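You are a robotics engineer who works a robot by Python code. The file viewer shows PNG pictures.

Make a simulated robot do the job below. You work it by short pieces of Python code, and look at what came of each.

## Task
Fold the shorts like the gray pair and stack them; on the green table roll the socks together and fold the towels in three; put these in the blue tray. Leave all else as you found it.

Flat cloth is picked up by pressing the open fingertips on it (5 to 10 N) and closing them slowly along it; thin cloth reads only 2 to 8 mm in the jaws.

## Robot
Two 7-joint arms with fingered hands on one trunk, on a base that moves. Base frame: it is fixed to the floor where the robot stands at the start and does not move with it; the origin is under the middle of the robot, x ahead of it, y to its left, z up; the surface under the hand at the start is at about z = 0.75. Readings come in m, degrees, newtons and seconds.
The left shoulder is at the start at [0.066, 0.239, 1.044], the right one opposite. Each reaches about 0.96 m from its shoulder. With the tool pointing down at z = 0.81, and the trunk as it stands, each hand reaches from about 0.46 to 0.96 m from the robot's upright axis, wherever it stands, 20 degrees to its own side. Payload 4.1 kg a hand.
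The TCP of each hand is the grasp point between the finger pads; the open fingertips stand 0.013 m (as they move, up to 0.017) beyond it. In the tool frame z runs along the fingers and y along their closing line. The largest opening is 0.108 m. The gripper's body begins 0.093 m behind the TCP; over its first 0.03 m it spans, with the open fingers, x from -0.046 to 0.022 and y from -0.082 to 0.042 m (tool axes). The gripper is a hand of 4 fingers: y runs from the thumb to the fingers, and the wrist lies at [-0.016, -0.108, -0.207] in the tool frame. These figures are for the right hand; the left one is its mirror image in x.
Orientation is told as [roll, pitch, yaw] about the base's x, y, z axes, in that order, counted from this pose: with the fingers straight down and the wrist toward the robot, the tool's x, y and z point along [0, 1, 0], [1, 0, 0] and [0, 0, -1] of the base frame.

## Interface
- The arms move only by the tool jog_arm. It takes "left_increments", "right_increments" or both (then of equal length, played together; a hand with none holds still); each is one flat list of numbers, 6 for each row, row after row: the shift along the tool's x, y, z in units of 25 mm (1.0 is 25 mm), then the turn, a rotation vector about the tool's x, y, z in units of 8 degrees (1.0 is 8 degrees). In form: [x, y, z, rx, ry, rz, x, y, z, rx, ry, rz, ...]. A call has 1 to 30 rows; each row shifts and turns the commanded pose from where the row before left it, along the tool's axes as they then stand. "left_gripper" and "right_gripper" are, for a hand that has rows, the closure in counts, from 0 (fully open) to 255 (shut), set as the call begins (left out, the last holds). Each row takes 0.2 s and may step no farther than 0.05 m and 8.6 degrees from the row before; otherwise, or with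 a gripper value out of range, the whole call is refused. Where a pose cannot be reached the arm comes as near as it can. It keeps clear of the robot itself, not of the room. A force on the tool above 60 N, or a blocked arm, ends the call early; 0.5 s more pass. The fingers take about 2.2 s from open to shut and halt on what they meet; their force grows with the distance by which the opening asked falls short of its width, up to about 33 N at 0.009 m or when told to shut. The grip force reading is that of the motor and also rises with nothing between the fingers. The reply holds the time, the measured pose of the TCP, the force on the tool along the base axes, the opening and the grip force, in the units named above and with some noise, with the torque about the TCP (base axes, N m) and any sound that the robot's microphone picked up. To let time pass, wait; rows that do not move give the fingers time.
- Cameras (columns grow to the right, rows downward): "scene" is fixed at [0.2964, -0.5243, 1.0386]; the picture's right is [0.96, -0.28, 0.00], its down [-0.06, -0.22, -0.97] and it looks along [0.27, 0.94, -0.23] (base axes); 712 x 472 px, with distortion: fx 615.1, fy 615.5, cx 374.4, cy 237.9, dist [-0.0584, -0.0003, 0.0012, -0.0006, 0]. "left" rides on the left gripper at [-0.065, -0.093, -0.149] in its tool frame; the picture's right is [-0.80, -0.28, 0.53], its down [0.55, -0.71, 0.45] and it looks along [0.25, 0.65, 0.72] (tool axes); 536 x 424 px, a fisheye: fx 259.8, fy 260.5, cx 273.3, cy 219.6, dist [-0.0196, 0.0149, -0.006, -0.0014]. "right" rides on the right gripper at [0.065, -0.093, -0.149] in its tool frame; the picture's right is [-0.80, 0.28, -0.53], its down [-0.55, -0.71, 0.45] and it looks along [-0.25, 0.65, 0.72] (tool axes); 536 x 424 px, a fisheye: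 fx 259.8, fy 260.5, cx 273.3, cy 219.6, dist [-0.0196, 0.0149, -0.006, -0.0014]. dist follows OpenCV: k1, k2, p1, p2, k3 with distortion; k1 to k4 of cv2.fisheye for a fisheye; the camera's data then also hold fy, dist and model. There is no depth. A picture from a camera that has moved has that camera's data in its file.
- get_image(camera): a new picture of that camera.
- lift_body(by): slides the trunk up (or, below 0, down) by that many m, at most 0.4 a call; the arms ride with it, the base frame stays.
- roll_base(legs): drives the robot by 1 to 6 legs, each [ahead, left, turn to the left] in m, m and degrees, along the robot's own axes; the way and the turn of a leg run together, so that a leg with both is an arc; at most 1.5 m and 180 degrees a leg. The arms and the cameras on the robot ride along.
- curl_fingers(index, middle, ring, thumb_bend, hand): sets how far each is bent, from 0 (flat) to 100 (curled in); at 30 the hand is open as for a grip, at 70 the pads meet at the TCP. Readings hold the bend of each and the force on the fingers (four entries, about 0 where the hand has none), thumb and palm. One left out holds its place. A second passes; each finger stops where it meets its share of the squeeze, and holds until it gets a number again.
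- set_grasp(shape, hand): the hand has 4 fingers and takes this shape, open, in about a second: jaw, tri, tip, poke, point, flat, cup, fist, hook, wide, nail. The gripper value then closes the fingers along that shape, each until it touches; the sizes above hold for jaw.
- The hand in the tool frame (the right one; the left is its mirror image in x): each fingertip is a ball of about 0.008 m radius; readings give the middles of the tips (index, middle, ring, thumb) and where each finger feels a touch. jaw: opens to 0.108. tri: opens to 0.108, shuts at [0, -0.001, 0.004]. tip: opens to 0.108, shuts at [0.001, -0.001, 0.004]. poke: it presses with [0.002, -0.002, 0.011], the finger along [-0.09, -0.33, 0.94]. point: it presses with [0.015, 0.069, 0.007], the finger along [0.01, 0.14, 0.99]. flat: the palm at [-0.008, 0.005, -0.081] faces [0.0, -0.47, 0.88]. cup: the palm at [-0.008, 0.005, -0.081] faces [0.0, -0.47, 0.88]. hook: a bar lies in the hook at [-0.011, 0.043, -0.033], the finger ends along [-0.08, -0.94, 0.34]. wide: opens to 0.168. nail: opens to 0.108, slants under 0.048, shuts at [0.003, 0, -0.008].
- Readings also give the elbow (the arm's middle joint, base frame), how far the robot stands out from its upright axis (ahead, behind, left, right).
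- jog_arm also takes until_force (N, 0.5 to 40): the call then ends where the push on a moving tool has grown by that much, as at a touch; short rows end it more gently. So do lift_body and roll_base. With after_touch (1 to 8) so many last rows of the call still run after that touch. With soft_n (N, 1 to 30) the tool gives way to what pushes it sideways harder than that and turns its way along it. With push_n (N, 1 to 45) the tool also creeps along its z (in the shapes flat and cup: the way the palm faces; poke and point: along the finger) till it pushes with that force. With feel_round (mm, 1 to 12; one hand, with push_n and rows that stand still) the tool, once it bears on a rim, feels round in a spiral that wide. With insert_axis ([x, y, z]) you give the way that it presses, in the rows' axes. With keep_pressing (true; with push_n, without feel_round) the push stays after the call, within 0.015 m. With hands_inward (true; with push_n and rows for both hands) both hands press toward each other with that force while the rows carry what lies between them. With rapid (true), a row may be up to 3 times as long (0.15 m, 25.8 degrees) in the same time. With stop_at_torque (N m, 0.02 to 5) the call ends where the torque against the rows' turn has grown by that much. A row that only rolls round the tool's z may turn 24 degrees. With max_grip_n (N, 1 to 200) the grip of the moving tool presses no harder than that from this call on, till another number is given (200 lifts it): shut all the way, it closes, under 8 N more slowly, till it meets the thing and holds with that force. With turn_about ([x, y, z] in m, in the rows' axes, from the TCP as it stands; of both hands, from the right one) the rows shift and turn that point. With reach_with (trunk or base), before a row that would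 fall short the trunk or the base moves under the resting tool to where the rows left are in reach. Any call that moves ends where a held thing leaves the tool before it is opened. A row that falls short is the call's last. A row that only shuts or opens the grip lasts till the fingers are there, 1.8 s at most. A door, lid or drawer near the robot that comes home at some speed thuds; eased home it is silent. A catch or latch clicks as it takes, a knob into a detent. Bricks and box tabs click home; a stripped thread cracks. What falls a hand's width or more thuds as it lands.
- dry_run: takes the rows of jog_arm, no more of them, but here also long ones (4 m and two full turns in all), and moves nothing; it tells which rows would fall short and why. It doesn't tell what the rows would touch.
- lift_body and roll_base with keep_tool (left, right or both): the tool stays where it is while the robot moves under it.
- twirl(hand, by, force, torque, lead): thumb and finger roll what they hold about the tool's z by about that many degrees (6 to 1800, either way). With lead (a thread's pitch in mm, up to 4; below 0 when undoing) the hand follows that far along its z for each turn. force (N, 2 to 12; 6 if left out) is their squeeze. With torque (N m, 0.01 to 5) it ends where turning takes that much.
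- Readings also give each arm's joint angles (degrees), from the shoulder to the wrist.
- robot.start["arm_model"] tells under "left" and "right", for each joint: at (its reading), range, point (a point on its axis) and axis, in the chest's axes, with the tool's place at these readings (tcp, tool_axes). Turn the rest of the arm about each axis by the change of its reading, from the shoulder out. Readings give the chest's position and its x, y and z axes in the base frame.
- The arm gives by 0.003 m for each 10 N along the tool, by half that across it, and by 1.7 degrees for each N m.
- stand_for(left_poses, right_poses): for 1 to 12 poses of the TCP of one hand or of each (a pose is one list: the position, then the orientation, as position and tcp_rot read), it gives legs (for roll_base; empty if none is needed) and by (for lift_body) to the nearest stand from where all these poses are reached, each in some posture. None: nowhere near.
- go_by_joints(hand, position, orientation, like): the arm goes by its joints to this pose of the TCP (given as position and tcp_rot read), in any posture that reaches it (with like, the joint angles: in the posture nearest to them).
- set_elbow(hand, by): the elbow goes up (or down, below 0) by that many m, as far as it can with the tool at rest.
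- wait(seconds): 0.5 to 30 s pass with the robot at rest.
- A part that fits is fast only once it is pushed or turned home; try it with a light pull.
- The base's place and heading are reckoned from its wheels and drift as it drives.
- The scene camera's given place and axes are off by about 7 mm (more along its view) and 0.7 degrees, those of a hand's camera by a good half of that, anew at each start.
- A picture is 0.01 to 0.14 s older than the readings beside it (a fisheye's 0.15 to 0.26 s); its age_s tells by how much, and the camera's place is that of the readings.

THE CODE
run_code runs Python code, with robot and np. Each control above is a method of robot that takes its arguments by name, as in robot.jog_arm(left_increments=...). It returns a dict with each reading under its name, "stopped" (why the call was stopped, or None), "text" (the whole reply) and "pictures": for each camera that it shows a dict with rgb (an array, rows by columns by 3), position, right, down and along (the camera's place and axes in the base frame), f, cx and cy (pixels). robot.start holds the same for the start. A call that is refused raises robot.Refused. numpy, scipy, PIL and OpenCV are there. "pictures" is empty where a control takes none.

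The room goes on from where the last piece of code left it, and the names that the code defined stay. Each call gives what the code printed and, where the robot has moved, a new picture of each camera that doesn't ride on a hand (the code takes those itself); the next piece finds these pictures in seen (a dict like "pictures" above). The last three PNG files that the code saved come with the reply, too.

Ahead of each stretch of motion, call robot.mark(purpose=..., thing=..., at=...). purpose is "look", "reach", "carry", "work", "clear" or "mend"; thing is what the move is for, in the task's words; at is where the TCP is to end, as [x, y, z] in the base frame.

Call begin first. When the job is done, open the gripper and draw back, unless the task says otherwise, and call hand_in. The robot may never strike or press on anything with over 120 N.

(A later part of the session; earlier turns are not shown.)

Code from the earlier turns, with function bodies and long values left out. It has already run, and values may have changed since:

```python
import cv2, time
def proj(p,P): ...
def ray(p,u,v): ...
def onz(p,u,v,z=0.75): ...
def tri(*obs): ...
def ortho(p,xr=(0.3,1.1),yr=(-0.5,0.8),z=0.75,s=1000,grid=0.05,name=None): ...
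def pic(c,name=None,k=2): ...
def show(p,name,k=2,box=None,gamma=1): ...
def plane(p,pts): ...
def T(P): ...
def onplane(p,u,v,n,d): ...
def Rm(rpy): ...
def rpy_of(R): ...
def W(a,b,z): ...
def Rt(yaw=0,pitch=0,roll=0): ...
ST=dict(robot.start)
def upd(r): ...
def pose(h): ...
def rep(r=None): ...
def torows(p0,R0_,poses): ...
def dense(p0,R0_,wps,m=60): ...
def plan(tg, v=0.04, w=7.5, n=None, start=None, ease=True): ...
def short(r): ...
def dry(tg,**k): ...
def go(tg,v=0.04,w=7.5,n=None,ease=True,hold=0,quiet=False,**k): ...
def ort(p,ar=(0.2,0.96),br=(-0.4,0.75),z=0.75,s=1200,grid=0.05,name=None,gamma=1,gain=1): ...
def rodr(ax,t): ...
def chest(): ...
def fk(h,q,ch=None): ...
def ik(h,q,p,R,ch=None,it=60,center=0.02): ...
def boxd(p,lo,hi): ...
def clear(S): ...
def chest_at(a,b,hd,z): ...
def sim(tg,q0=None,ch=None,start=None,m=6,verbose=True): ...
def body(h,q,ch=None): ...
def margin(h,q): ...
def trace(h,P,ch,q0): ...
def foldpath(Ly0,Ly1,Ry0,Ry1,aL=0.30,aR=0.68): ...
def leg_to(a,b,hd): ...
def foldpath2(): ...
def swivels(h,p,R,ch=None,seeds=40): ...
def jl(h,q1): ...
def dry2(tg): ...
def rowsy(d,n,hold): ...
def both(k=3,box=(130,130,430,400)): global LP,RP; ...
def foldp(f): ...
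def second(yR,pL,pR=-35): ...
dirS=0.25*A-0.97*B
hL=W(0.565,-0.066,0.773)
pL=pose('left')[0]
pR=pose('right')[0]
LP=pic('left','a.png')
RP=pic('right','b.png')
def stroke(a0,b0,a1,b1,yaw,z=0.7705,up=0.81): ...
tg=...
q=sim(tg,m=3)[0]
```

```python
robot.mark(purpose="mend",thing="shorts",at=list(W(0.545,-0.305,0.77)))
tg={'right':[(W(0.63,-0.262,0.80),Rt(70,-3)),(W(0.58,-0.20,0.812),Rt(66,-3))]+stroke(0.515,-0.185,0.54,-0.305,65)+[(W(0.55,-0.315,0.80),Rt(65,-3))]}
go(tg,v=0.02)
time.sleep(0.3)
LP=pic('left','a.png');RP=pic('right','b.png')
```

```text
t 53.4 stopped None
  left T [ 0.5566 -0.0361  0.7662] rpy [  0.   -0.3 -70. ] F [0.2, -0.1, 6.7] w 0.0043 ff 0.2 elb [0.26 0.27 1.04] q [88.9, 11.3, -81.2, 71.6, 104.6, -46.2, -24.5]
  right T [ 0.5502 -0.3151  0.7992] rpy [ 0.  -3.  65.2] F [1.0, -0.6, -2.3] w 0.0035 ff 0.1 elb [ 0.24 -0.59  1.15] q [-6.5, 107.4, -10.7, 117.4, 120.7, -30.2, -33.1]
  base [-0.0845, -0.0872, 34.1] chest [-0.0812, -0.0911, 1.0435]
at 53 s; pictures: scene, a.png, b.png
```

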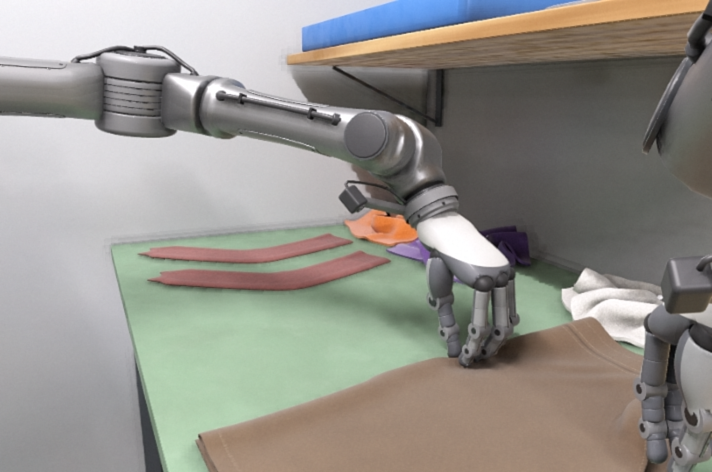

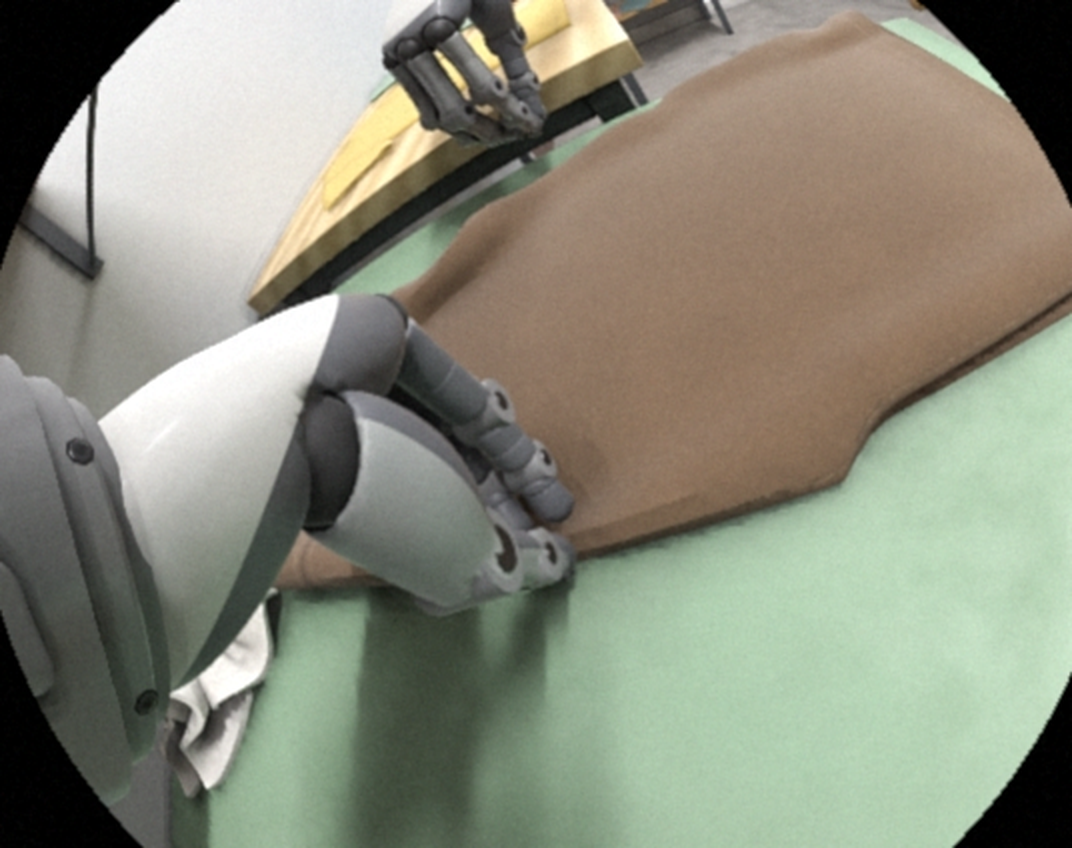

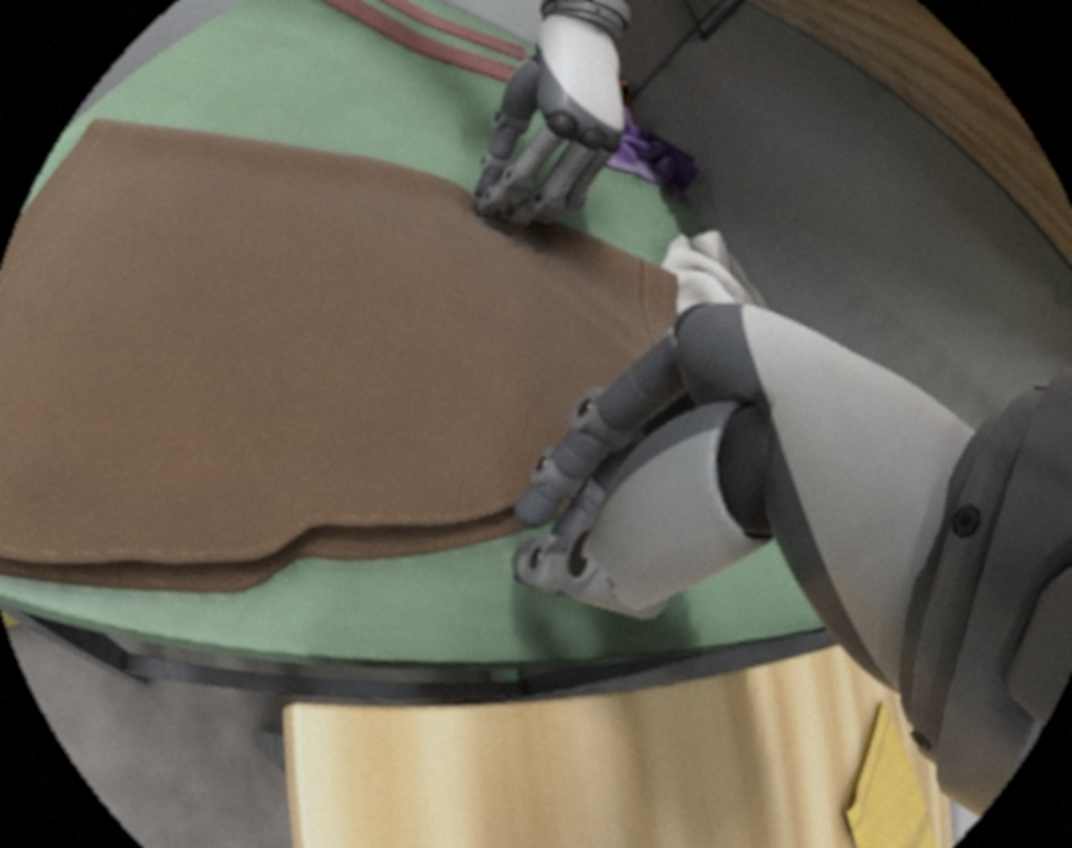

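```python
tg={'left':[(W(0.55,-0.035,0.80),Rt(-66)),(W(0.47,-0.05,0.85),Rt(0))],'right':[(W(0.54,-0.31,0.815),Rt(58,-3)),(W(0.47,-0.28,0.85),Rt(0))]}
sim(tg,verbose=2);dry2(tg)
robot.mark(purpose="reach",thing="shorts",at=list(W(0.475,-0.06,0.77)))
go(tg,v=0.03,left_gripper=60,right_gripper=60)
time.sleep(0.3)
LP=pic('left');RP=pic('right')
ort(LP,ar=(0.2,0.85),br=(-0.42,0.1),z=0.757,s=1600,name='a.png');ort(RP,ar=(0.2,0.85),br=(-0.42,0.1),z=0.757,s=1600,name='b.png',gamma=0.75)
show(LP,'c.png')
```

```text
0 {'left': ([88, 11, -80, 72, 104, -47, -24], [0.26, 0.27, 1.04]), 'right': ([-7, 107, -10, 117, 121, -30, -33], [0.25, -0.59, 1.15])}
1 {'left': ([89, 14, -78, 77, 98, -48, -14], [0.26, 0.29, 1.05]), 'right': ([-7, 116, -15, 123, 118, -19, -21], [0.24, -0.57, 1.2])}
2 {'left': ([95, 17, -84, 109, 52, -77, 94], [0.25, 0.29, 1.09]), 'right': ([-23, 146, -16, 142, 163, 26, 1], [0.26, -0.43, 1.33])}
err {'left': np.float64(0.0), 'right': np.float64(0.0994)} clear {'left': (np.float64(0.062), 'wrist-shelf', 1.0), 'right': (np.float64(0.1), 'palm-table', 0.0)} mutual (np.float64(0.134), 'cam/cam', 2.0)
every row is in reach
t 56.9 stopped None
  left T [ 0.4702 -0.0488  0.8477] rpy [0.  0.3 0.2] F [0.5, 0.4, 0.3] w 0.0831 ff 0.1 elb [0.25 0.28 1.14] q [103.3, 17.7, -92.4, 109.5, 56.4, -68.9, 100.3]
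  right T [ 0.4717 -0.281   0.8485] rpy [0.2 0.1 0.3] F [1.4, 1.1, -0.4] w 0.0846 ff 0.0 elb [ 0.23 -0.44  1.34] q [-15.3, 146.9, -28.7, 144.2, 10.1, -29.6, 145.1]
  base [-0.0845, -0.0872, 34.1] chest [-0.081, -0.0906, 1.0428]
at 57 s; pictures: scene, a.png, b.png, c.png
```

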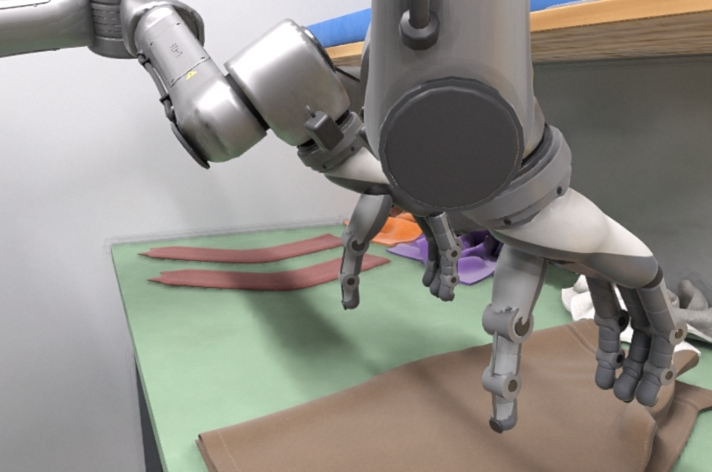

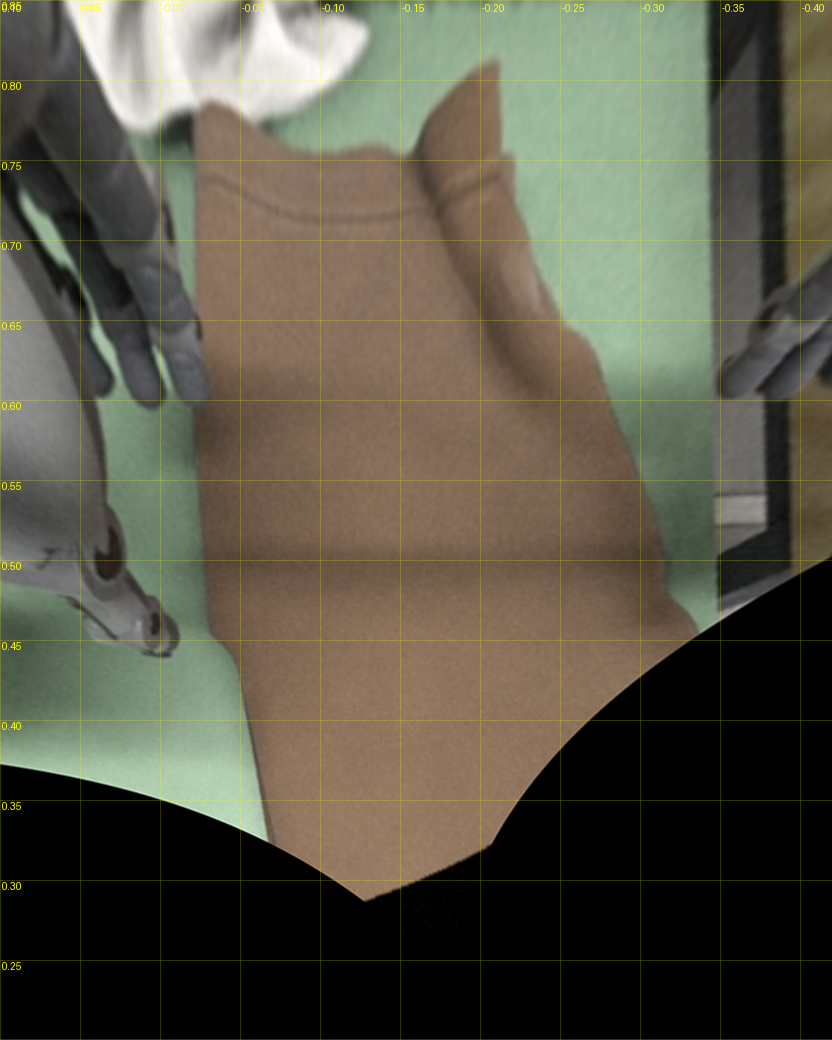

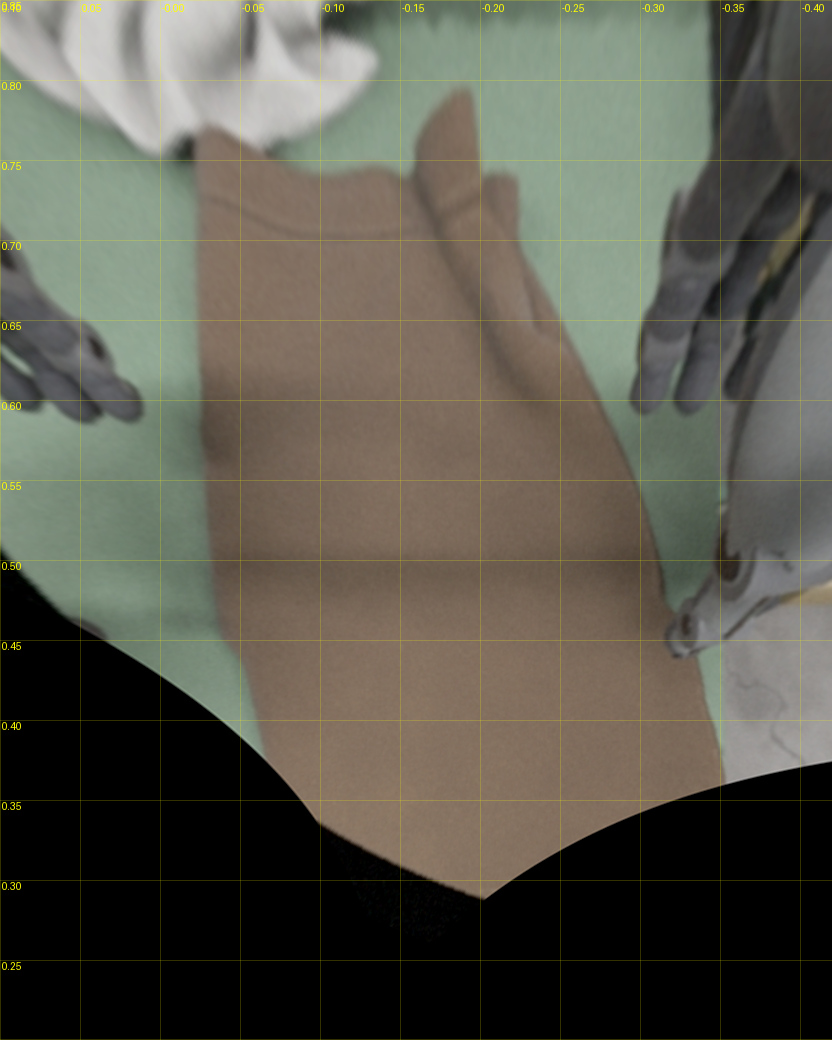

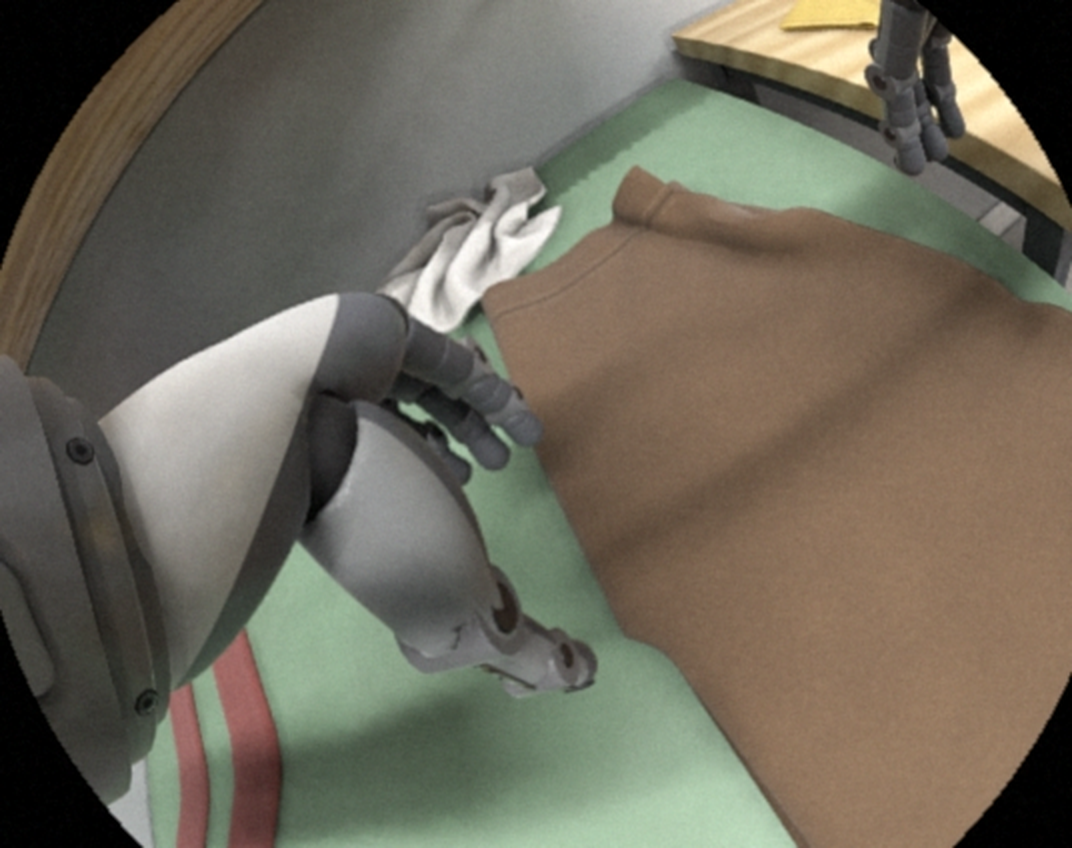

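```python
def best_q(h,p,R,ch,ez=None):
    s=swivels(h,p,R,ch,seeds=25)
    if not s:return None
    s=[q for q in s if q[0]>-40] or s
    if ez is not None: return min(s,key=lambda q:abs(fk(h,q,ch)[2][3][2]-ez))
    return max(s,key=lambda q:margin(h,q))
for a0 in [-0.02,-0.06,-0.1]:
  for zc in [1.043,1.13]:
    ch=chest_at(a0,-0.165,1.3,zc)
    q={h:best_q(h,W(0.475,b,0.766),Rt(1.3),ch,zc-0.08) for h,b in [('left',-0.06),('right',-0.28)]}
    print(a0,zc,{h:(np.round(v),round(margin(h,v))) for h,v in q.items() if v is not None})
    ch2=chest_at(a0,-0.165,1.3,1.40);dz=1.40-zc
    tg={h:[(W(0.48,b,1.38),Rt(0,-25)),(W(0.70,b,1.41),Rt(0,-35)),(W(0.89,b,1.385),Rt(0,-35)),(W(0.70,b,1.155),Rt(0,-55))] for h,b in [('left',-0.035),('right',-0.255)]}
    sim(tg,q0=q,ch=ch2,verbose=2 if zc==1.043 else 1)
```

```text
-0.02 1.043 {'left': (array([ 58.,  48., -76., 141.,  30., -99., 100.]), 3), 'right': (array([  43.,   45.,  -60.,  142.,   24., -106.,   84.]), 2)}
0 {'left': ([59, 49, -77, 141, 30, -98, 100], [0.35, 0.29, 1.3]), 'right': ([44, 46, -61, 142, 25, -105, 85], [0.33, -0.62, 1.22])}
1 {'left': ([73, 53, -50, 143, 42, -114, 92], [0.37, 0.3, 1.41]), 'right': ([85, 54, -62, 143, 46, -114, 104], [0.4, -0.59, 1.47])}
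2 {'left': ([56, 12, -17, 112, -3, -95, 31], [0.39, 0.1, 1.22]), 'right': ([60, 25, -31, 114, 4, -97, 49], [0.42, -0.48, 1.26])}
3 {'left': ([68, 14, -19, 68, 2, -62, 34], [0.43, 0.08, 1.3]), 'right': ([70, 22, -35, 70, 7, -64, 49], [0.44, -0.44, 1.32])}
4 {'left': ([18, 8, -25, 98, -48, -36, 58], [0.19, 0.11, 1.05]), 'right': ([26, 22, -43, 98, -50, -53, 79], [0.26, -0.51, 1.09])}
err {'left': np.float64(0.0742), 'right': np.float64(0.0725)} clear {'left': (np.float64(-0.008), 'thumb-shelf', 4.0), 'right': (np.float64(-0.008), 'thumb-shelf', 4.0)} mutual (np.float64(0.046), 'cam/cam', 0.8)
-0.02 1.13 {'left': (array([  66.,   48., -100.,  134.,   20.,  -84.,  113.]), 10), 'right': (array([  66.,   53., -102.,  136.,   18.,  -82.,  113.]), 8)}
err {'left': np.float64(0.0742), 'right': np.float64(0.073)} clear {'left': (np.float64(-0.008), 'thumb-shelf', 4.0), 'right': (np.float64(-0.008), 'thumb-shelf', 4.0)} mutual (np.float64(0.046), 'cam/cam', 0.8)
-0.06 1.043 {'left': (array([ 56.,  46., -70., 134.,  30., -97.,  92.]), 10), 'right': (array([ 57.,  53., -73., 137.,  31., -92.,  94.]), 7)}
0 {'left': ([56, 47, -71, 134, 31, -96, 93], [0.31, 0.29, 1.28]), 'right': ([58, 53, -73, 137, 31, -92, 94], [0.32, -0.64, 1.31])}
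1 {'left': ([69, 50, -47, 143, 35, -112, 84], [0.34, 0.29, 1.38]), 'right': ([79, 52, -59, 143, 39, -112, 96], [0.36, -0.59, 1.43])}
2 {'left': ([59, 22, -25, 105, 5, -88, 42], [0.36, 0.15, 1.26]), 'right': ([65, 34, -40, 107, 11, -88, 59], [0.38, -0.52, 1.31])}
3 {'left': ([75, 18, -30, 55, 9, -53, 41], [0.4, 0.09, 1.34]), 'right': ([77, 24, -46, 58, 14, -54, 55], [0.41, -0.43, 1.37])}
4 {'left': ([26, 15, -31, 90, -50, -38, 72], [0.2, 0.15, 1.08]), 'right': ([35, 27, -50, 91, -47, -55, 88], [0.26, -0.53, 1.13])}
err {'left': np.float64(0.0288), 'right': np.float64(0.0295)} clear {'left': (np.float64(-0.008), 'thumb-shelf', 4.0), 'right': (np.float64(-0.008), 'thumb-shelf', 4.0)} mutual (np.float64(0.049), 'cam/cam', 1.0)
-0.06 1.13 {'left': (array([ 65.,  48., -96., 128.,  23., -81., 108.]), 16), 'right': (array([ 64.,  53., -96., 130.,  21., -78., 107.]), 14)}
err {'left': np.float64(0.0288), 'right': np.float64(0.0295)} clear {'left': (np.float64(-0.008), 'thumb-shelf', 4.0), 'right': (np.float64(-0.008), 'thumb-shelf', 4.0)} mutual (np.float64(0.048), 'cam/cam', 0.8)
-0.1 1.043 {'left': (array([ 60.,  47., -72., 128.,  33., -90.,  91.]), 16), 'right': (array([ 56.,  51., -69., 130.,  33., -89.,  88.]), 14)}
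0 {'left': ([61, 47, -73, 128, 33, -90, 91], [0.28, 0.28, 1.31]), 'right': ([57, 51, -69, 130, 33, -89, 88], [0.28, -0.63, 1.3])}
1 {'left': ([79, 59, -62, 142, 37, -98, 92], [0.28, 0.31, 1.45]), 'right': ([82, 55, -64, 141, 37, -103, 96], [0.32, -0.61, 1.45])}
2 {'left': ([89, 53, -79, 102, 26, -65, 87], [0.31, 0.26, 1.48]), 'right': ([87, 50, -75, 102, 25, -71, 86], [0.33, -0.57, 1.47])}
3 {'left': ([91, 26, -81, 41, 38, -34, 66], [0.37, 0.1, 1.44]), 'right': ([90, 26, -78, 43, 34, -39, 68], [0.38, -0.41, 1.44])}
4 {'left': ([52, 38, -73, 84, -39, -58, 111], [0.27, 0.25, 1.23]), 'right': ([53, 37, -75, 85, -37, -63, 110], [0.3, -0.55, 1.23])}
err {'left': np.float64(0.0), 'right': np.float64(0.0)} clear {'left': (np.float64(-0.008), 'thumb-shelf', 4.0), 'right': (np.float64(-0.008), 'thumb-shelf', 4.0)} mutual (np.float64(0.05), 'cam/cam', 0.0)
-0.1 1.13 {'left': (array([ 66.,  47., -94., 121.,  26., -76., 104.]), 23), 'right': (array([ 64.,  52., -93., 124.,  24., -74., 102.]), 20)}
err {'left': np.float64(0.0001), 'right': np.float64(0.0001)} clear {'left': (np.float64(-0.008), 'thumb-shelf', 4.0), 'right': (np.float64(-0.008), 'thumb-shelf', 4.0)} mutual (np.float64(0.05), 'cam/cam', 0.0)
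at 57 s; pictures: none, as the robot has not moved
```

```python
robot.mark(purpose="reach",thing="shorts",at=list(W(0.475,-0.06,0.77)))
r=robot.roll_base(legs=[leg_to(-0.09,-0.165,1.3)],keep_tool='both');rep(r)
print(T(list(ST['robot x, y, heading'][:2])+[0]))
```

```text
t 57.3 stopped None
  left T [ 0.4703 -0.0487  0.8477] rpy [0.  0.4 0.1] F [0.3, 0.6, -0.1] w 0.0831 ff 0.1 elb [0.25 0.28 1.14] q [103.3, 17.7, -92.4, 109.5, 56.4, -68.9, 100.3]
  right T [ 0.4718 -0.2812  0.8486] rpy [0.2 0.1 0.3] F [1.4, 0.8, -0.1] w 0.0846 ff 0.1 elb [ 0.23 -0.44  1.34] q [-15.2, 146.8, -28.7, 144.2, 10.1, -29.6, 145.1]
  base [-0.0845, -0.0872, 34.1] chest [-0.081, -0.0906, 1.0428]
[-0.09735465 -0.07256832  0.        ]
at 57 s; pictures: scene
```

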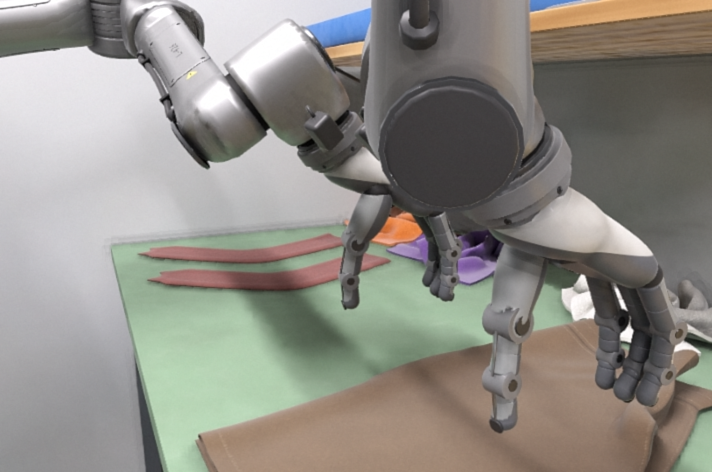

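```python
print(r['text'][:400]);print('...');print(r['text'][-700:])
```

```text
t: 57.3
left_position: [0.472, 0.0271, 0.8477]
left_tcp_rot: [0.0, 0.4, 9.3]
left_wrist_force: [0.3, 0.6, -0.1]
left_moment: [-0.16, 0.04, -0.2]
left_gripper_width: 0.0831
left_finger_force: 0.1
left_shape: jaw
left_bend: [39.0, 40.0, 40.0, 39.0]
left_finger forces: [0.0, 0.1, 0.0, 0.1, 0.0, 0.0]
left_fingertips: [[-0.0097, 0.0491, 0.0036], [0.0093, 0.0482, 0.0038], [0.028, 0.0489, -0.0001], [0.00
...
0.1]
right_moment: [-0.2, 0.17, -0.07]
right_gripper_width: 0.0846
right_finger_force: 0.1
right_shape: jaw
right_bend: [39.0, 40.0, 40.0, 38.0]
right_finger forces: [0.0, 0.0, 0.0, 0.0, 0.0, 0.0]
right_fingertips: [[0.0076, 0.0485, 0.0036], [-0.0098, 0.0492, 0.0042], [-0.0281, 0.049, 0.0002], [-0.0055, -0.0497, 0.0029]]
right_joint angles: [-15.2, 146.8, -28.7, 144.2, 10.1, -29.6, 145.1]
right_elbow: [0.301, -0.392, 1.341]
trunk travel left (down, up): [-0.55, 0.39]
robot x, y, heading: [-0.0845, -0.0872, 34.1]
stands out: [0.61, 0.29, 0.3, 0.55]
chest position: [-0.081, -0.0906, 1.0428]
chest axes: [[0.8298, 0.558, -0.0033], [-0.558, 0.8298, 0.0021], [0.0039, 0.0001, 1.0]]
cut short: leg 1
at 57 s; pictures: none, as the robot has not moved
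```

```python
rep(robot.set_elbow(hand='right',by=-0.25))
r=robot.roll_base(legs=[leg_to(-0.09,-0.165,1.3)],keep_tool='both');rep(r);print(r['text'][-60:])
print(T(list(ST['robot x, y, heading'][:2])+[0]))
```

```text
t 57.8 stopped None
  left T [ 0.4703 -0.0487  0.8476] rpy [0.  0.4 0.1] F [0.2, 0.4, 0.1] w 0.0831 ff 0.0 elb [0.25 0.28 1.14] q [103.3, 17.7, -92.4, 109.5, 56.4, -68.9, 100.2]
  right T [ 0.4718 -0.2812  0.8486] rpy [0.2 0.1 0.3] F [1.3, 0.8, -0.3] w 0.0846 ff 0.1 elb [ 0.23 -0.44  1.34] q [-15.2, 146.8, -28.7, 144.2, 10.1, -29.6, 145.0]
  base [-0.0845, -0.0872, 34.1] chest [-0.081, -0.0906, 1.0428]
t 60.9 stopped None
  left T [ 0.4699 -0.0502  0.8478] rpy [-0.1  0.3  0. ] F [-0.4, -0.2, -0.7] w 0.0831 ff 0.0 elb [0.29 0.29 1.15] q [97.7, 45.3, -96.9, 129.2, 50.9, -72.7, 106.9]
  right T [ 0.4715 -0.2827  0.8493] rpy [0.2 0.1 0.2] F [0.2, 0.8, -1.4] w 0.0846 ff 0.1 elb [ 0.26 -0.56  1.25] q [-56.0, 146.4, 42.7, 137.8, 45.9, -52.2, 117.6]
  base [-0.0642, -0.1476, 18.0] chest [-0.0622, -0.1509, 1.0422]
79, 0.9514, 0.0006], [0.0036, 0.0006, 1.0]]
cut short: leg 1
[-0.08697261 -0.13543694  0.        ]
at 61 s; pictures: scene
```

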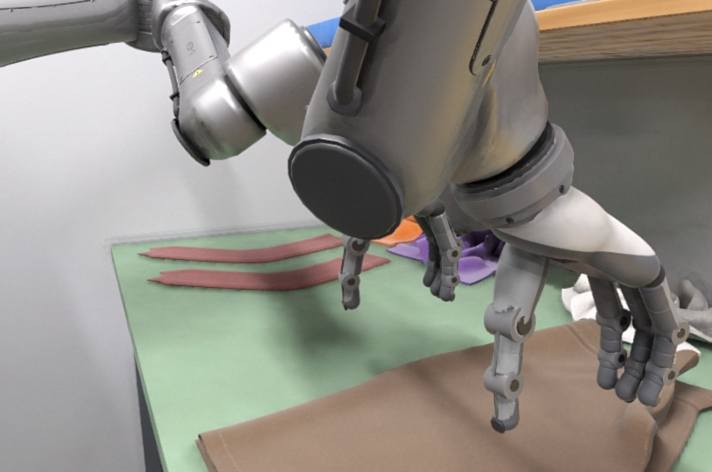

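```python
for z in [0.85,0.82]:
  P,R=W(0.475,-0.285,z),Rt(1)
  s=[q for q in swivels('right',P,R,seeds=40) if q[0]>-40 and q[1]<105]
  for q in s[::max(1,len(s)//8)]:
    j=jl('right',q);print(z,np.round(q),np.round(T(fk('right',q)[2][3]),2),j)
```

```text
0.85 [  38.   48.  -31.  141.   37. -114.   71.] [ 0.29 -0.57  0.86] (np.float64(0.292), (np.float64(0.111), 'palm-shelf'), np.float64(0.06), [[0.47, -0.28, 0.85], [0.51, -0.45, 0.94], [0.49, -0.55, 0.95], [0.48, -0.55, 0.89], [0.48, -0.45, 0.84], [0.47, -0.29, 0.85]])
0.85 [  38.   48.  -31.  141.   37. -114.   71.] [ 0.29 -0.57  0.86] (np.float64(0.291), (np.float64(0.111), 'palm-shelf'), np.float64(0.06), [[0.47, -0.28, 0.85], [0.51, -0.45, 0.94], [0.49, -0.55, 0.95], [0.48, -0.55, 0.89], [0.48, -0.45, 0.84], [0.47, -0.29, 0.85]])
0.85 [  38.   48.  -31.  141.   37. -113.   72.] [ 0.29 -0.57  0.86] (np.float64(0.291), (np.float64(0.111), 'palm-shelf'), np.float64(0.06), [[0.47, -0.28, 0.85], [0.51, -0.45, 0.94], [0.49, -0.55, 0.95], [0.48, -0.55, 0.89], [0.48, -0.45, 0.84], [0.47, -0.29, 0.85]])
0.85 [  38.   49.  -32.  142.   38. -113.   72.] [ 0.29 -0.58  0.87] (np.float64(0.289), (np.float64(0.111), 'palm-shelf'), np.float64(0.06), [[0.47, -0.28, 0.85], [0.51, -0.45, 0.94], [0.49, -0.55, 0.95], [0.48, -0.55, 0.89], [0.48, -0.44, 0.84], [0.47, -0.29, 0.85]])
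0.85 [  39.   50.  -33.  142.   39. -112.   74.] [ 0.29 -0.58  0.87] (np.float64(0.287), (np.float64(0.111), 'palm-shelf'), np.float64(0.06), [[0.47, -0.28, 0.85], [0.51, -0.45, 0.94], [0.49, -0.55, 0.95], [0.48, -0.55, 0.89], [0.48, -0.44, 0.85], [0.47, -0.29, 0.85]])
0.85 [  40.   52.  -34.  142.   40. -110.   75.] [ 0.3  -0.59  0.88] (np.float64(0.284), (np.float64(0.112), 'palm-shelf'), np.float64(0.06), [[0.47, -0.28, 0.85], [0.51, -0.45, 0.94], [0.49, -0.55, 0.94], [0.48, -0.54, 0.89], [0.48, -0.44, 0.85], [0.47, -0.29, 0.85]])
0.85 [  41.   55.  -37.  142.   41. -108.   77.] [ 0.3 -0.6  0.9] (np.float64(0.279), (np.float64(0.112), 'palm-shelf'), np.float64(0.06), [[0.47, -0.28, 0.85], [0.51, -0.45, 0.94], [0.49, -0.54, 0.94], [0.48, -0.54, 0.89], [0.48, -0.44, 0.85], [0.47, -0.29, 0.85]])
0.85 [  42.   56.  -38.  142.   41. -107.   78.] [ 0.3  -0.6   0.91] (np.float64(0.277), (np.float64(0.113), 'palm-shelf'), np.float64(0.06), [[0.47, -0.28, 0.85], [0.51, -0.44, 0.94], [0.49, -0.54, 0.94], [0.48, -0.54, 0.89], [0.48, -0.44, 0.85], [0.47, -0.29, 0.85]])
0.85 [  43.   57.  -39.  142.   42. -106.   79.] [ 0.3  -0.61  0.91] (np.float64(0.276), (np.float64(0.113), 'palm-shelf'), np.float64(0.06), [[0.47, -0.28, 0.85], [0.5, -0.44, 0.94], [0.49, -0.54, 0.94], [0.48, -0.53, 0.89], [0.48, -0.43, 0.85], [0.47, -0.29, 0.85]])
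0.85 [ 49.  64. -48. 143.  45. -99.  85.] [ 0.3  -0.63  0.97] (np.float64(0.265), (np.float64(0.115), 'palm-shelf'), np.float64(0.06), [[0.47, -0.28, 0.85], [0.5, -0.44, 0.93], [0.49, -0.53, 0.94], [0.48, -0.52, 0.89], [0.49, -0.42, 0.85], [0.47, -0.29, 0.85]])
0.85 [ 126.   67. -146.  142.   36.  -51.  126.] [ 0.29 -0.55  1.28] (np.float64(0.24), (np.float64(0.114), 'palm-table'), np.float64(0.06), [[0.47, -0.28, 0.85], [0.5, -0.46, 0.93], [0.5, -0.51, 0.91], [0.5, -0.4, 0.85], [0.48, -0.27, 0.83], [0.47, -0.29, 0.85]])
0.82 [  32.   42.  -30.  140.   29. -114.   65.] [ 0.27 -0.55  0.82] (np.float64(0.303), (np.float64(0.111), 'palm-shelf'), np.float64(0.07), [[0.47, -0.28, 0.85], [0.51, -0.46, 0.94], [0.49, -0.57, 0.94], [0.47, -0.57, 0.87], [0.48, -0.46, 0.82], [0.47, -0.28, 0.82]])
0.82 [  32.   43.  -30.  140.   29. -114.   65.] [ 0.27 -0.56  0.82] (np.float64(0.302), (np.float64(0.112), 'palm-shelf'), np.float64(0.07), [[0.47, -0.28, 0.85], [0.51, -0.46, 0.94], [0.49, -0.57, 0.94], [0.47, -0.57, 0.87], [0.48, -0.46, 0.82], [0.47, -0.29, 0.82]])
0.82 [  33.   44.  -31.  140.   30. -113.   66.] [ 0.27 -0.56  0.82] (np.float64(0.3), (np.float64(0.112), 'palm-shelf'), np.float64(0.07), [[0.47, -0.28, 0.85], [0.51, -0.46, 0.94], [0.49, -0.57, 0.94], [0.47, -0.56, 0.87], [0.48, -0.46, 0.82], [0.47, -0.29, 0.82]])
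0.82 [  33.   44.  -31.  140.   30. -112.   67.] [ 0.27 -0.56  0.83] (np.float64(0.298), (np.float64(0.112), 'palm-shelf'), np.float64(0.07), [[0.47, -0.28, 0.85], [0.51, -0.46, 0.94], [0.49, -0.56, 0.94], [0.47, -0.56, 0.87], [0.48, -0.45, 0.82], [0.47, -0.29, 0.82]])
0.82 [  34.   47.  -33.  140.   32. -111.   70.] [ 0.28 -0.57  0.84] (np.float64(0.294), (np.float64(0.113), 'palm-shelf'), np.float64(0.07), [[0.47, -0.28, 0.85], [0.51, -0.45, 0.94], [0.49, -0.56, 0.94], [0.47, -0.56, 0.87], [0.48, -0.45, 0.82], [0.47, -0.29, 0.82]])
0.82 [  35.   48.  -34.  140.   33. -110.   71.] [ 0.28 -0.58  0.85] (np.float64(0.292), (np.float64(0.113), 'palm-shelf'), np.float64(0.07), [[0.47, -0.28, 0.85], [0.51, -0.45, 0.94], [0.49, -0.56, 0.93], [0.47, -0.56, 0.87], [0.48, -0.45, 0.82], [0.47, -0.29, 0.82]])
0.82 [  36.   51.  -37.  141.   34. -108.   74.] [ 0.28 -0.59  0.86] (np.float64(0.287), (np.float64(0.114), 'palm-shelf'), np.float64(0.07), [[0.47, -0.28, 0.85], [0.51, -0.45, 0.93], [0.49, -0.55, 0.93], [0.48, -0.55, 0.87], [0.48, -0.45, 0.82], [0.47, -0.29, 0.82]])
0.82 [  38.   53.  -39.  141.   35. -106.   76.] [ 0.28 -0.6   0.88] (np.float64(0.282), (np.float64(0.115), 'palm-shelf'), np.float64(0.07), [[0.47, -0.28, 0.85], [0.51, -0.45, 0.93], [0.49, -0.55, 0.93], [0.48, -0.55, 0.87], [0.48, -0.44, 0.82], [0.47, -0.29, 0.82]])
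0.82 [  39.   55.  -40.  141.   36. -105.   77.] [ 0.28 -0.6   0.89] (np.float64(0.28), (np.float64(0.115), 'palm-shelf'), np.float64(0.07), [[0.47, -0.28, 0.85], [0.51, -0.45, 0.93], [0.49, -0.55, 0.93], [0.48, -0.54, 0.87], [0.48, -0.44, 0.82], [0.47, -0.29, 0.82]])
0.82 [ 48.  65. -54. 142.  40. -94.  88.] [ 0.29 -0.63  0.97] (np.float64(0.265), (np.float64(0.117), 'palm-shelf'), np.float64(0.07), [[0.47, -0.28, 0.85], [0.5, -0.44, 0.93], [0.49, -0.53, 0.93], [0.48, -0.52, 0.88], [0.49, -0.43, 0.83], [0.47, -0.29, 0.82]])
0.82 [ 120.   65. -146.  141.   30.  -52.  130.] [ 0.31 -0.54  1.26] (np.float64(0.243), (np.float64(0.089), 'palm-table'), np.float64(0.07), [[0.47, -0.28, 0.85], [0.5, -0.47, 0.93], [0.5, -0.51, 0.9], [0.5, -0.4, 0.83], [0.48, -0.28, 0.8], [0.47, -0.29, 0.82]])
at 61 s; pictures: none, as the robot has not moved
```

```python
def jl2(h,q0,q1):
    p0=fk(h,q0)[0];p1=fk(h,q1)[0];dev=0;cl=(9,);zs=[]
    for f in np.linspace(0,1,21):
        q=q0+(q1-q0)*f;x=fk(h,q)[0];d=p1-p0;t=np.clip((x-p0)@d/(d@d),0,1);dev=max(dev,np.linalg.norm(x-p0-t*d));c=clear(body(h,q));zs.append(np.round(T(x),2).tolist())
        if c[0]<cl[0]:cl=c
    return round(float(dev),3),cl,zs[::4]
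P,R=W(0.475,-0.285,0.85),Rt(1)
qT=min(swivels('right',P,R,seeds=40),key=lambda q:abs(fk('right',q)[2][3][2]-1.0)+(q[0]<0));print(np.round(qT))
for M in [(0.48,-0.40,0.89,0),(0.47,-0.45,0.90,0),(0.47,-0.45,0.90,20),(0.46,-0.5,0.9,0)]:
    q=sim({'right':[(W(*M[:3]),Rt(M[3]))]})[0]['right'];print(M,np.round(q),jl2('right',q,qT))
```

```text
[ 50.  65. -49. 143.  45. -98.  86.]
err {'right': np.float64(0.0011)} clear {'right': (np.float64(0.136), 'palm-shelf', 0.8)} mutual (np.float64(0.069), 'cam/cam', 0.0)
(0.48, -0.4, 0.89, 0) [-29. 138.  12. 137.  49. -36. 104.] (0.107, (np.float64(0.138), 'palm-shelf'), [[0.48, -0.4, 0.89], [0.49, -0.48, 0.92], [0.48, -0.51, 0.9], [0.49, -0.47, 0.87], [0.49, -0.39, 0.85], [0.47, -0.29, 0.85]])
err {'right': np.float64(0.0011)} clear {'right': (np.float64(0.143), 'palm-shelf', 0.5)} mutual (np.float64(0.069), 'cam/cam', 0.0)
(0.47, -0.45, 0.9, 0) [-15. 134.  -4. 138.  51. -32.  96.] (0.048, (np.float64(0.14), 'palm-table'), [[0.47, -0.45, 0.9], [0.47, -0.49, 0.9], [0.48, -0.49, 0.88], [0.48, -0.45, 0.85], [0.48, -0.37, 0.84], [0.47, -0.29, 0.85]])
err {'right': np.float64(0.0011)} clear {'right': (np.float64(0.14), 'palm-shelf', 0.5)} mutual (np.float64(0.069), 'cam/cam', 0.0)
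(0.47, -0.45, 0.9, 20) [-14. 140. -14. 133.  43.  -8.  85.] (0.053, (np.float64(0.137), 'palm-table'), [[0.47, -0.45, 0.9], [0.48, -0.49, 0.9], [0.49, -0.49, 0.88], [0.49, -0.44, 0.85], [0.49, -0.37, 0.84], [0.47, -0.29, 0.85]])
err {'right': np.float64(0.0011)} clear {'right': (np.float64(0.148), 'palm-shelf', 0.3)} mutual (np.float64(0.069), 'cam/cam', 0.0)
(0.46, -0.5, 0.9, 0) [ -3. 133. -21. 138.  51. -27.  89.] (0.046, (np.float64(0.136), 'palm-table'), [[0.46, -0.5, 0.9], [0.47, -0.51, 0.88], [0.47, -0.49, 0.86], [0.48, -0.43, 0.84], [0.48, -0.36, 0.84], [0.47, -0.29, 0.85]])
at 61 s; pictures: none, as the robot has not moved
```

```python
robot.mark(purpose="mend",thing="shorts",at=list(W(0.475,-0.285,0.85)))
go({'right':[(W(0.48,-0.40,0.89),Rt(0))]},v=0.04)
P,R=W(0.48,-0.295,0.84),Rt(1)
qT=min(swivels('right',P,R,seeds=40),key=lambda q:abs(fk('right',q)[2][3][2]-1.0)+(q[0]<0));print(np.round(qT),jl2('right',np.array(ST['right_joint angles']),qT))
rep(robot.go_by_joints(hand='right',position=list(P),orientation=list(rpy_of(R)),like=[float(x) for x in qT]))
robot.mark(purpose="reach",thing="shorts",at=list(W(0.475,-0.06,0.77)))
r=robot.roll_base(legs=[leg_to(-0.105,-0.165,1.3)],keep_tool='both');rep(r);print(r['text'][-60:])
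print(T(list(ST['robot x, y, heading'][:2])+[0]))
time.sleep(0.3)
LP=pic('left');RP=pic('right')
ort(LP,ar=(0.2,0.85),br=(-0.42,0.1),z=0.757,s=1600,name='a.png');ort(RP,ar=(0.2,0.85),br=(-0.42,0.1),z=0.757,s=1600,name='b.png',gamma=0.75)
```

```text
t 62.2 stopped None
  left T [ 0.4702 -0.0504  0.8475] rpy [-0.1  0.3  0. ] F [1.1, -1.4, -0.8] w 0.0831 ff 0.0 elb [0.29 0.29 1.15] q [97.6, 45.3, -96.9, 129.1, 50.9, -72.6, 106.8]
  right T [ 0.4806 -0.4006  0.8898] rpy [0.4 0.2 0.3] F [1.5, 1.5, -1.0] w 0.0846 ff 0.0 elb [ 0.17 -0.66  1.24] q [-43.7, 126.5, 33.1, 137.5, 55.0, -48.4, 92.4]
  base [-0.0642, -0.1475, 18.0] chest [-0.0622, -0.1516, 1.0422]
[ 51.  69. -54. 142.  44. -93.  87.] (0.11, (np.float64(0.133), 'palm-table'), [[0.48, -0.4, 0.89], [0.48, -0.49, 0.91], [0.47, -0.51, 0.89], [0.48, -0.48, 0.86], [0.48, -0.39, 0.84], [0.48, -0.3, 0.84]])
t 66.4 stopped None
  left T [ 0.4702 -0.0504  0.8475] rpy [-0.1  0.3  0. ] F [0.2, -0.4, 0.8] w 0.0831 ff 0.1 elb [0.29 0.29 1.15] q [97.7, 45.3, -96.9, 129.2, 51.0, -72.7, 106.8]
  right T [ 0.4807 -0.2952  0.8399] rpy [0.  0.1 0.9] F [1.1, 0.1, -1.3] w 0.0846 ff 0.2 elb [ 0.29 -0.64  0.99] q [50.0, 68.5, -51.9, 142.8, 44.2, -93.4, 86.9]
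  base [-0.0642, -0.1475, 18.0] chest [-0.0618, -0.1511, 1.0417]
t 68.3 stopped None
  left T [ 0.4701 -0.0518  0.8474] rpy [-0.4  0.4  0. ] F [-0.6, -0.7, -0.2] w 0.0831 ff 0.0 elb [0.28 0.29 1.15] q [94.8, 58.8, -98.8, 133.7, 49.0, -71.5, 105.8]
  right T [ 0.4796 -0.2966  0.8401] rpy [ 0.1 -0.1  0.8] F [0.5, -1.2, -2.0] w 0.0846 ff 0.1 elb [ 0.28 -0.63  0.96] q [59.1, 52.6, -57.6, 133.0, 42.5, -95.9, 83.4]
  base [-0.0778, -0.1837, 10.1] chest [-0.0746, -0.1827, 1.042]
-0.0042], [-0.1775, 0.9841, -0.0001], [0.0042, 0.0009, 1.0]]
[-0.10616938 -0.16889818  0.        ]
at 68 s; pictures: scene, a.png, b.png
```

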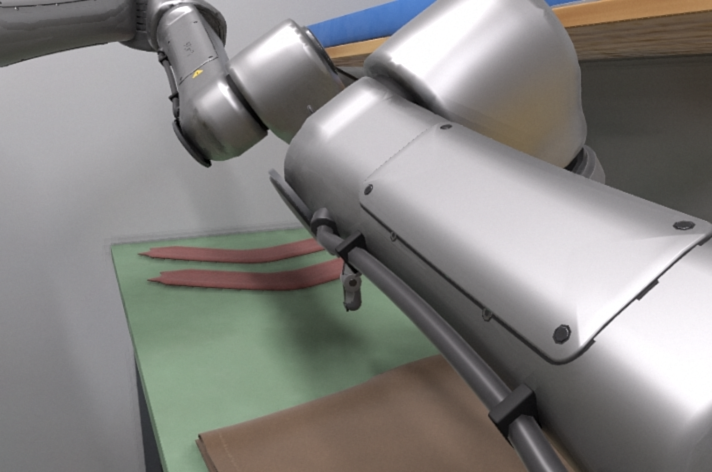

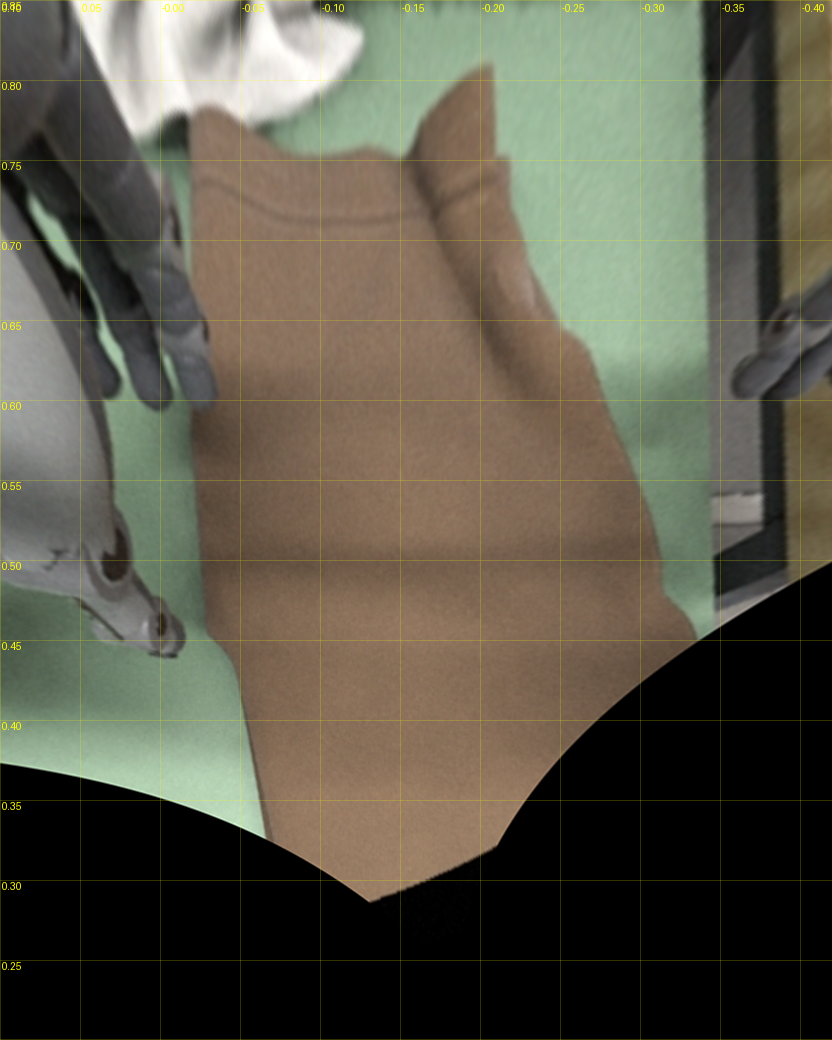

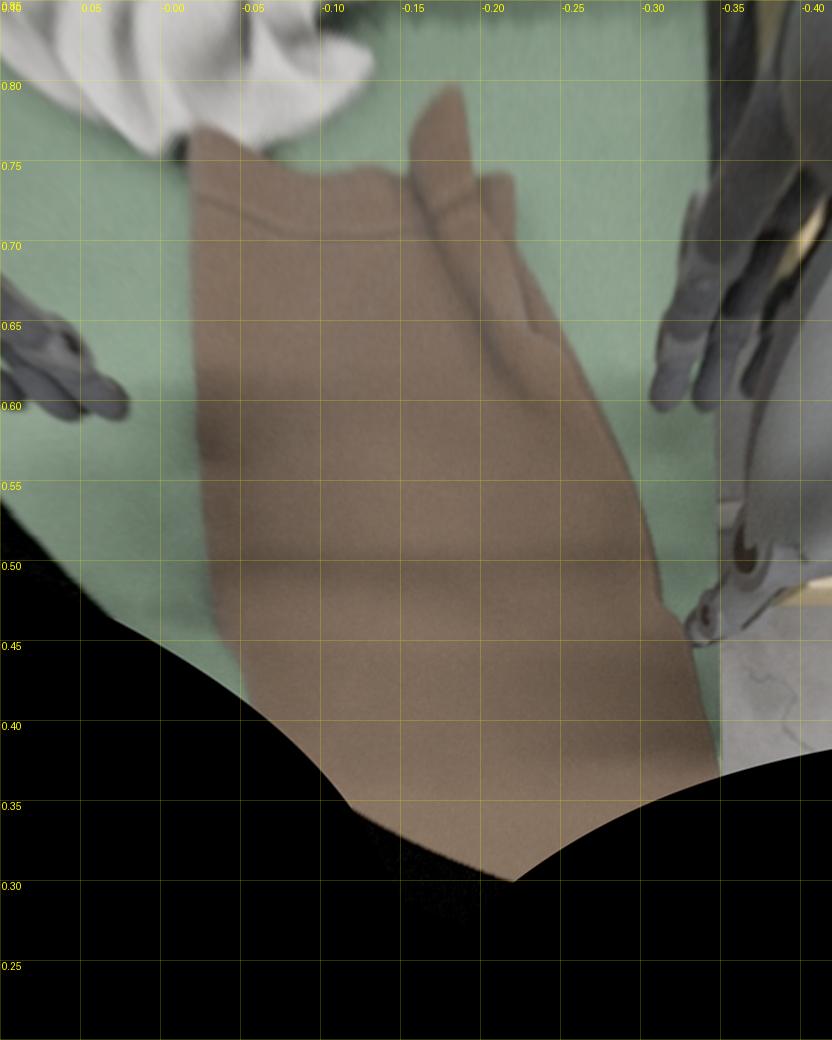

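```python
def pinch(tg,force=8,n=None,shift=None,hold=None,v=0.03,look=True,**kw):
    go(tg,v=v,quiet=True,**kw)
    r=robot.jog_arm(**{h+'_increments':[0.]*6*5 for h in tg},push_n=force);upd(r)
    print('pressed',{h:(np.round(T(pose(h)[0]),4),ST[h+'_wrist_force']) for h in tg},r['stopped'])
    w=max(ST[h+'_gripper_width'] for h in tg);k=int(np.ceil(w/0.049/0.2))
    rows={h+'_increments':rowsy((shift or {}).get(h,0),k,3) for h in tg}
    r=robot.jog_arm(**rows,**{h+'_gripper':255 for h in tg},push_n=force);rep(r)
    return r
robot.mark(purpose="work",thing="shorts",at=list(W(0.478,-0.068,0.767)))
pinch({'left':[(W(0.478,-0.068,0.80),Rt(2,-1)),(W(0.478,-0.068,0.773),Rt(2,-1))],'right':[(W(0.486,-0.272,0.80),Rt(2,-1)),(W(0.486,-0.272,0.773),Rt(2,-1))]},force=9,v=0.02)
time.sleep(0.3)
LP=pic('left','a.png');RP=pic('right','b.png')
```

```text
pressed {'left': (array([ 0.4785, -0.0696,  0.7649]), [-2.1, -0.8, 10.0]), 'right': (array([ 0.4859, -0.2717,  0.7656]), [0.7, -0.7, 9.5])} None
t 75.1 stopped None
  left T [ 0.4782 -0.0699  0.766 ] rpy [-0.1 -1.1  2. ] F [-0.6, -0.9, 10.3] w 0.0257 ff 0.2 elb [0.31 0.26 1.09] q [86.2, 50.8, -102.7, 128.0, 36.5, -73.5, 112.5]
  right T [ 0.4869 -0.2721  0.7669] rpy [ 0.2 -1.6  1.7] F [2.2, 0.4, 11.4] w 0.0105 ff 33.2 elb [ 0.28 -0.61  0.91] q [53.6, 47.0, -64.5, 127.3, 29.7, -90.9, 83.6]
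  base [-0.0778, -0.1837, 10.1] chest [-0.0768, -0.1833, 1.0429]
at 76 s; pictures: scene, a.png, b.png
```

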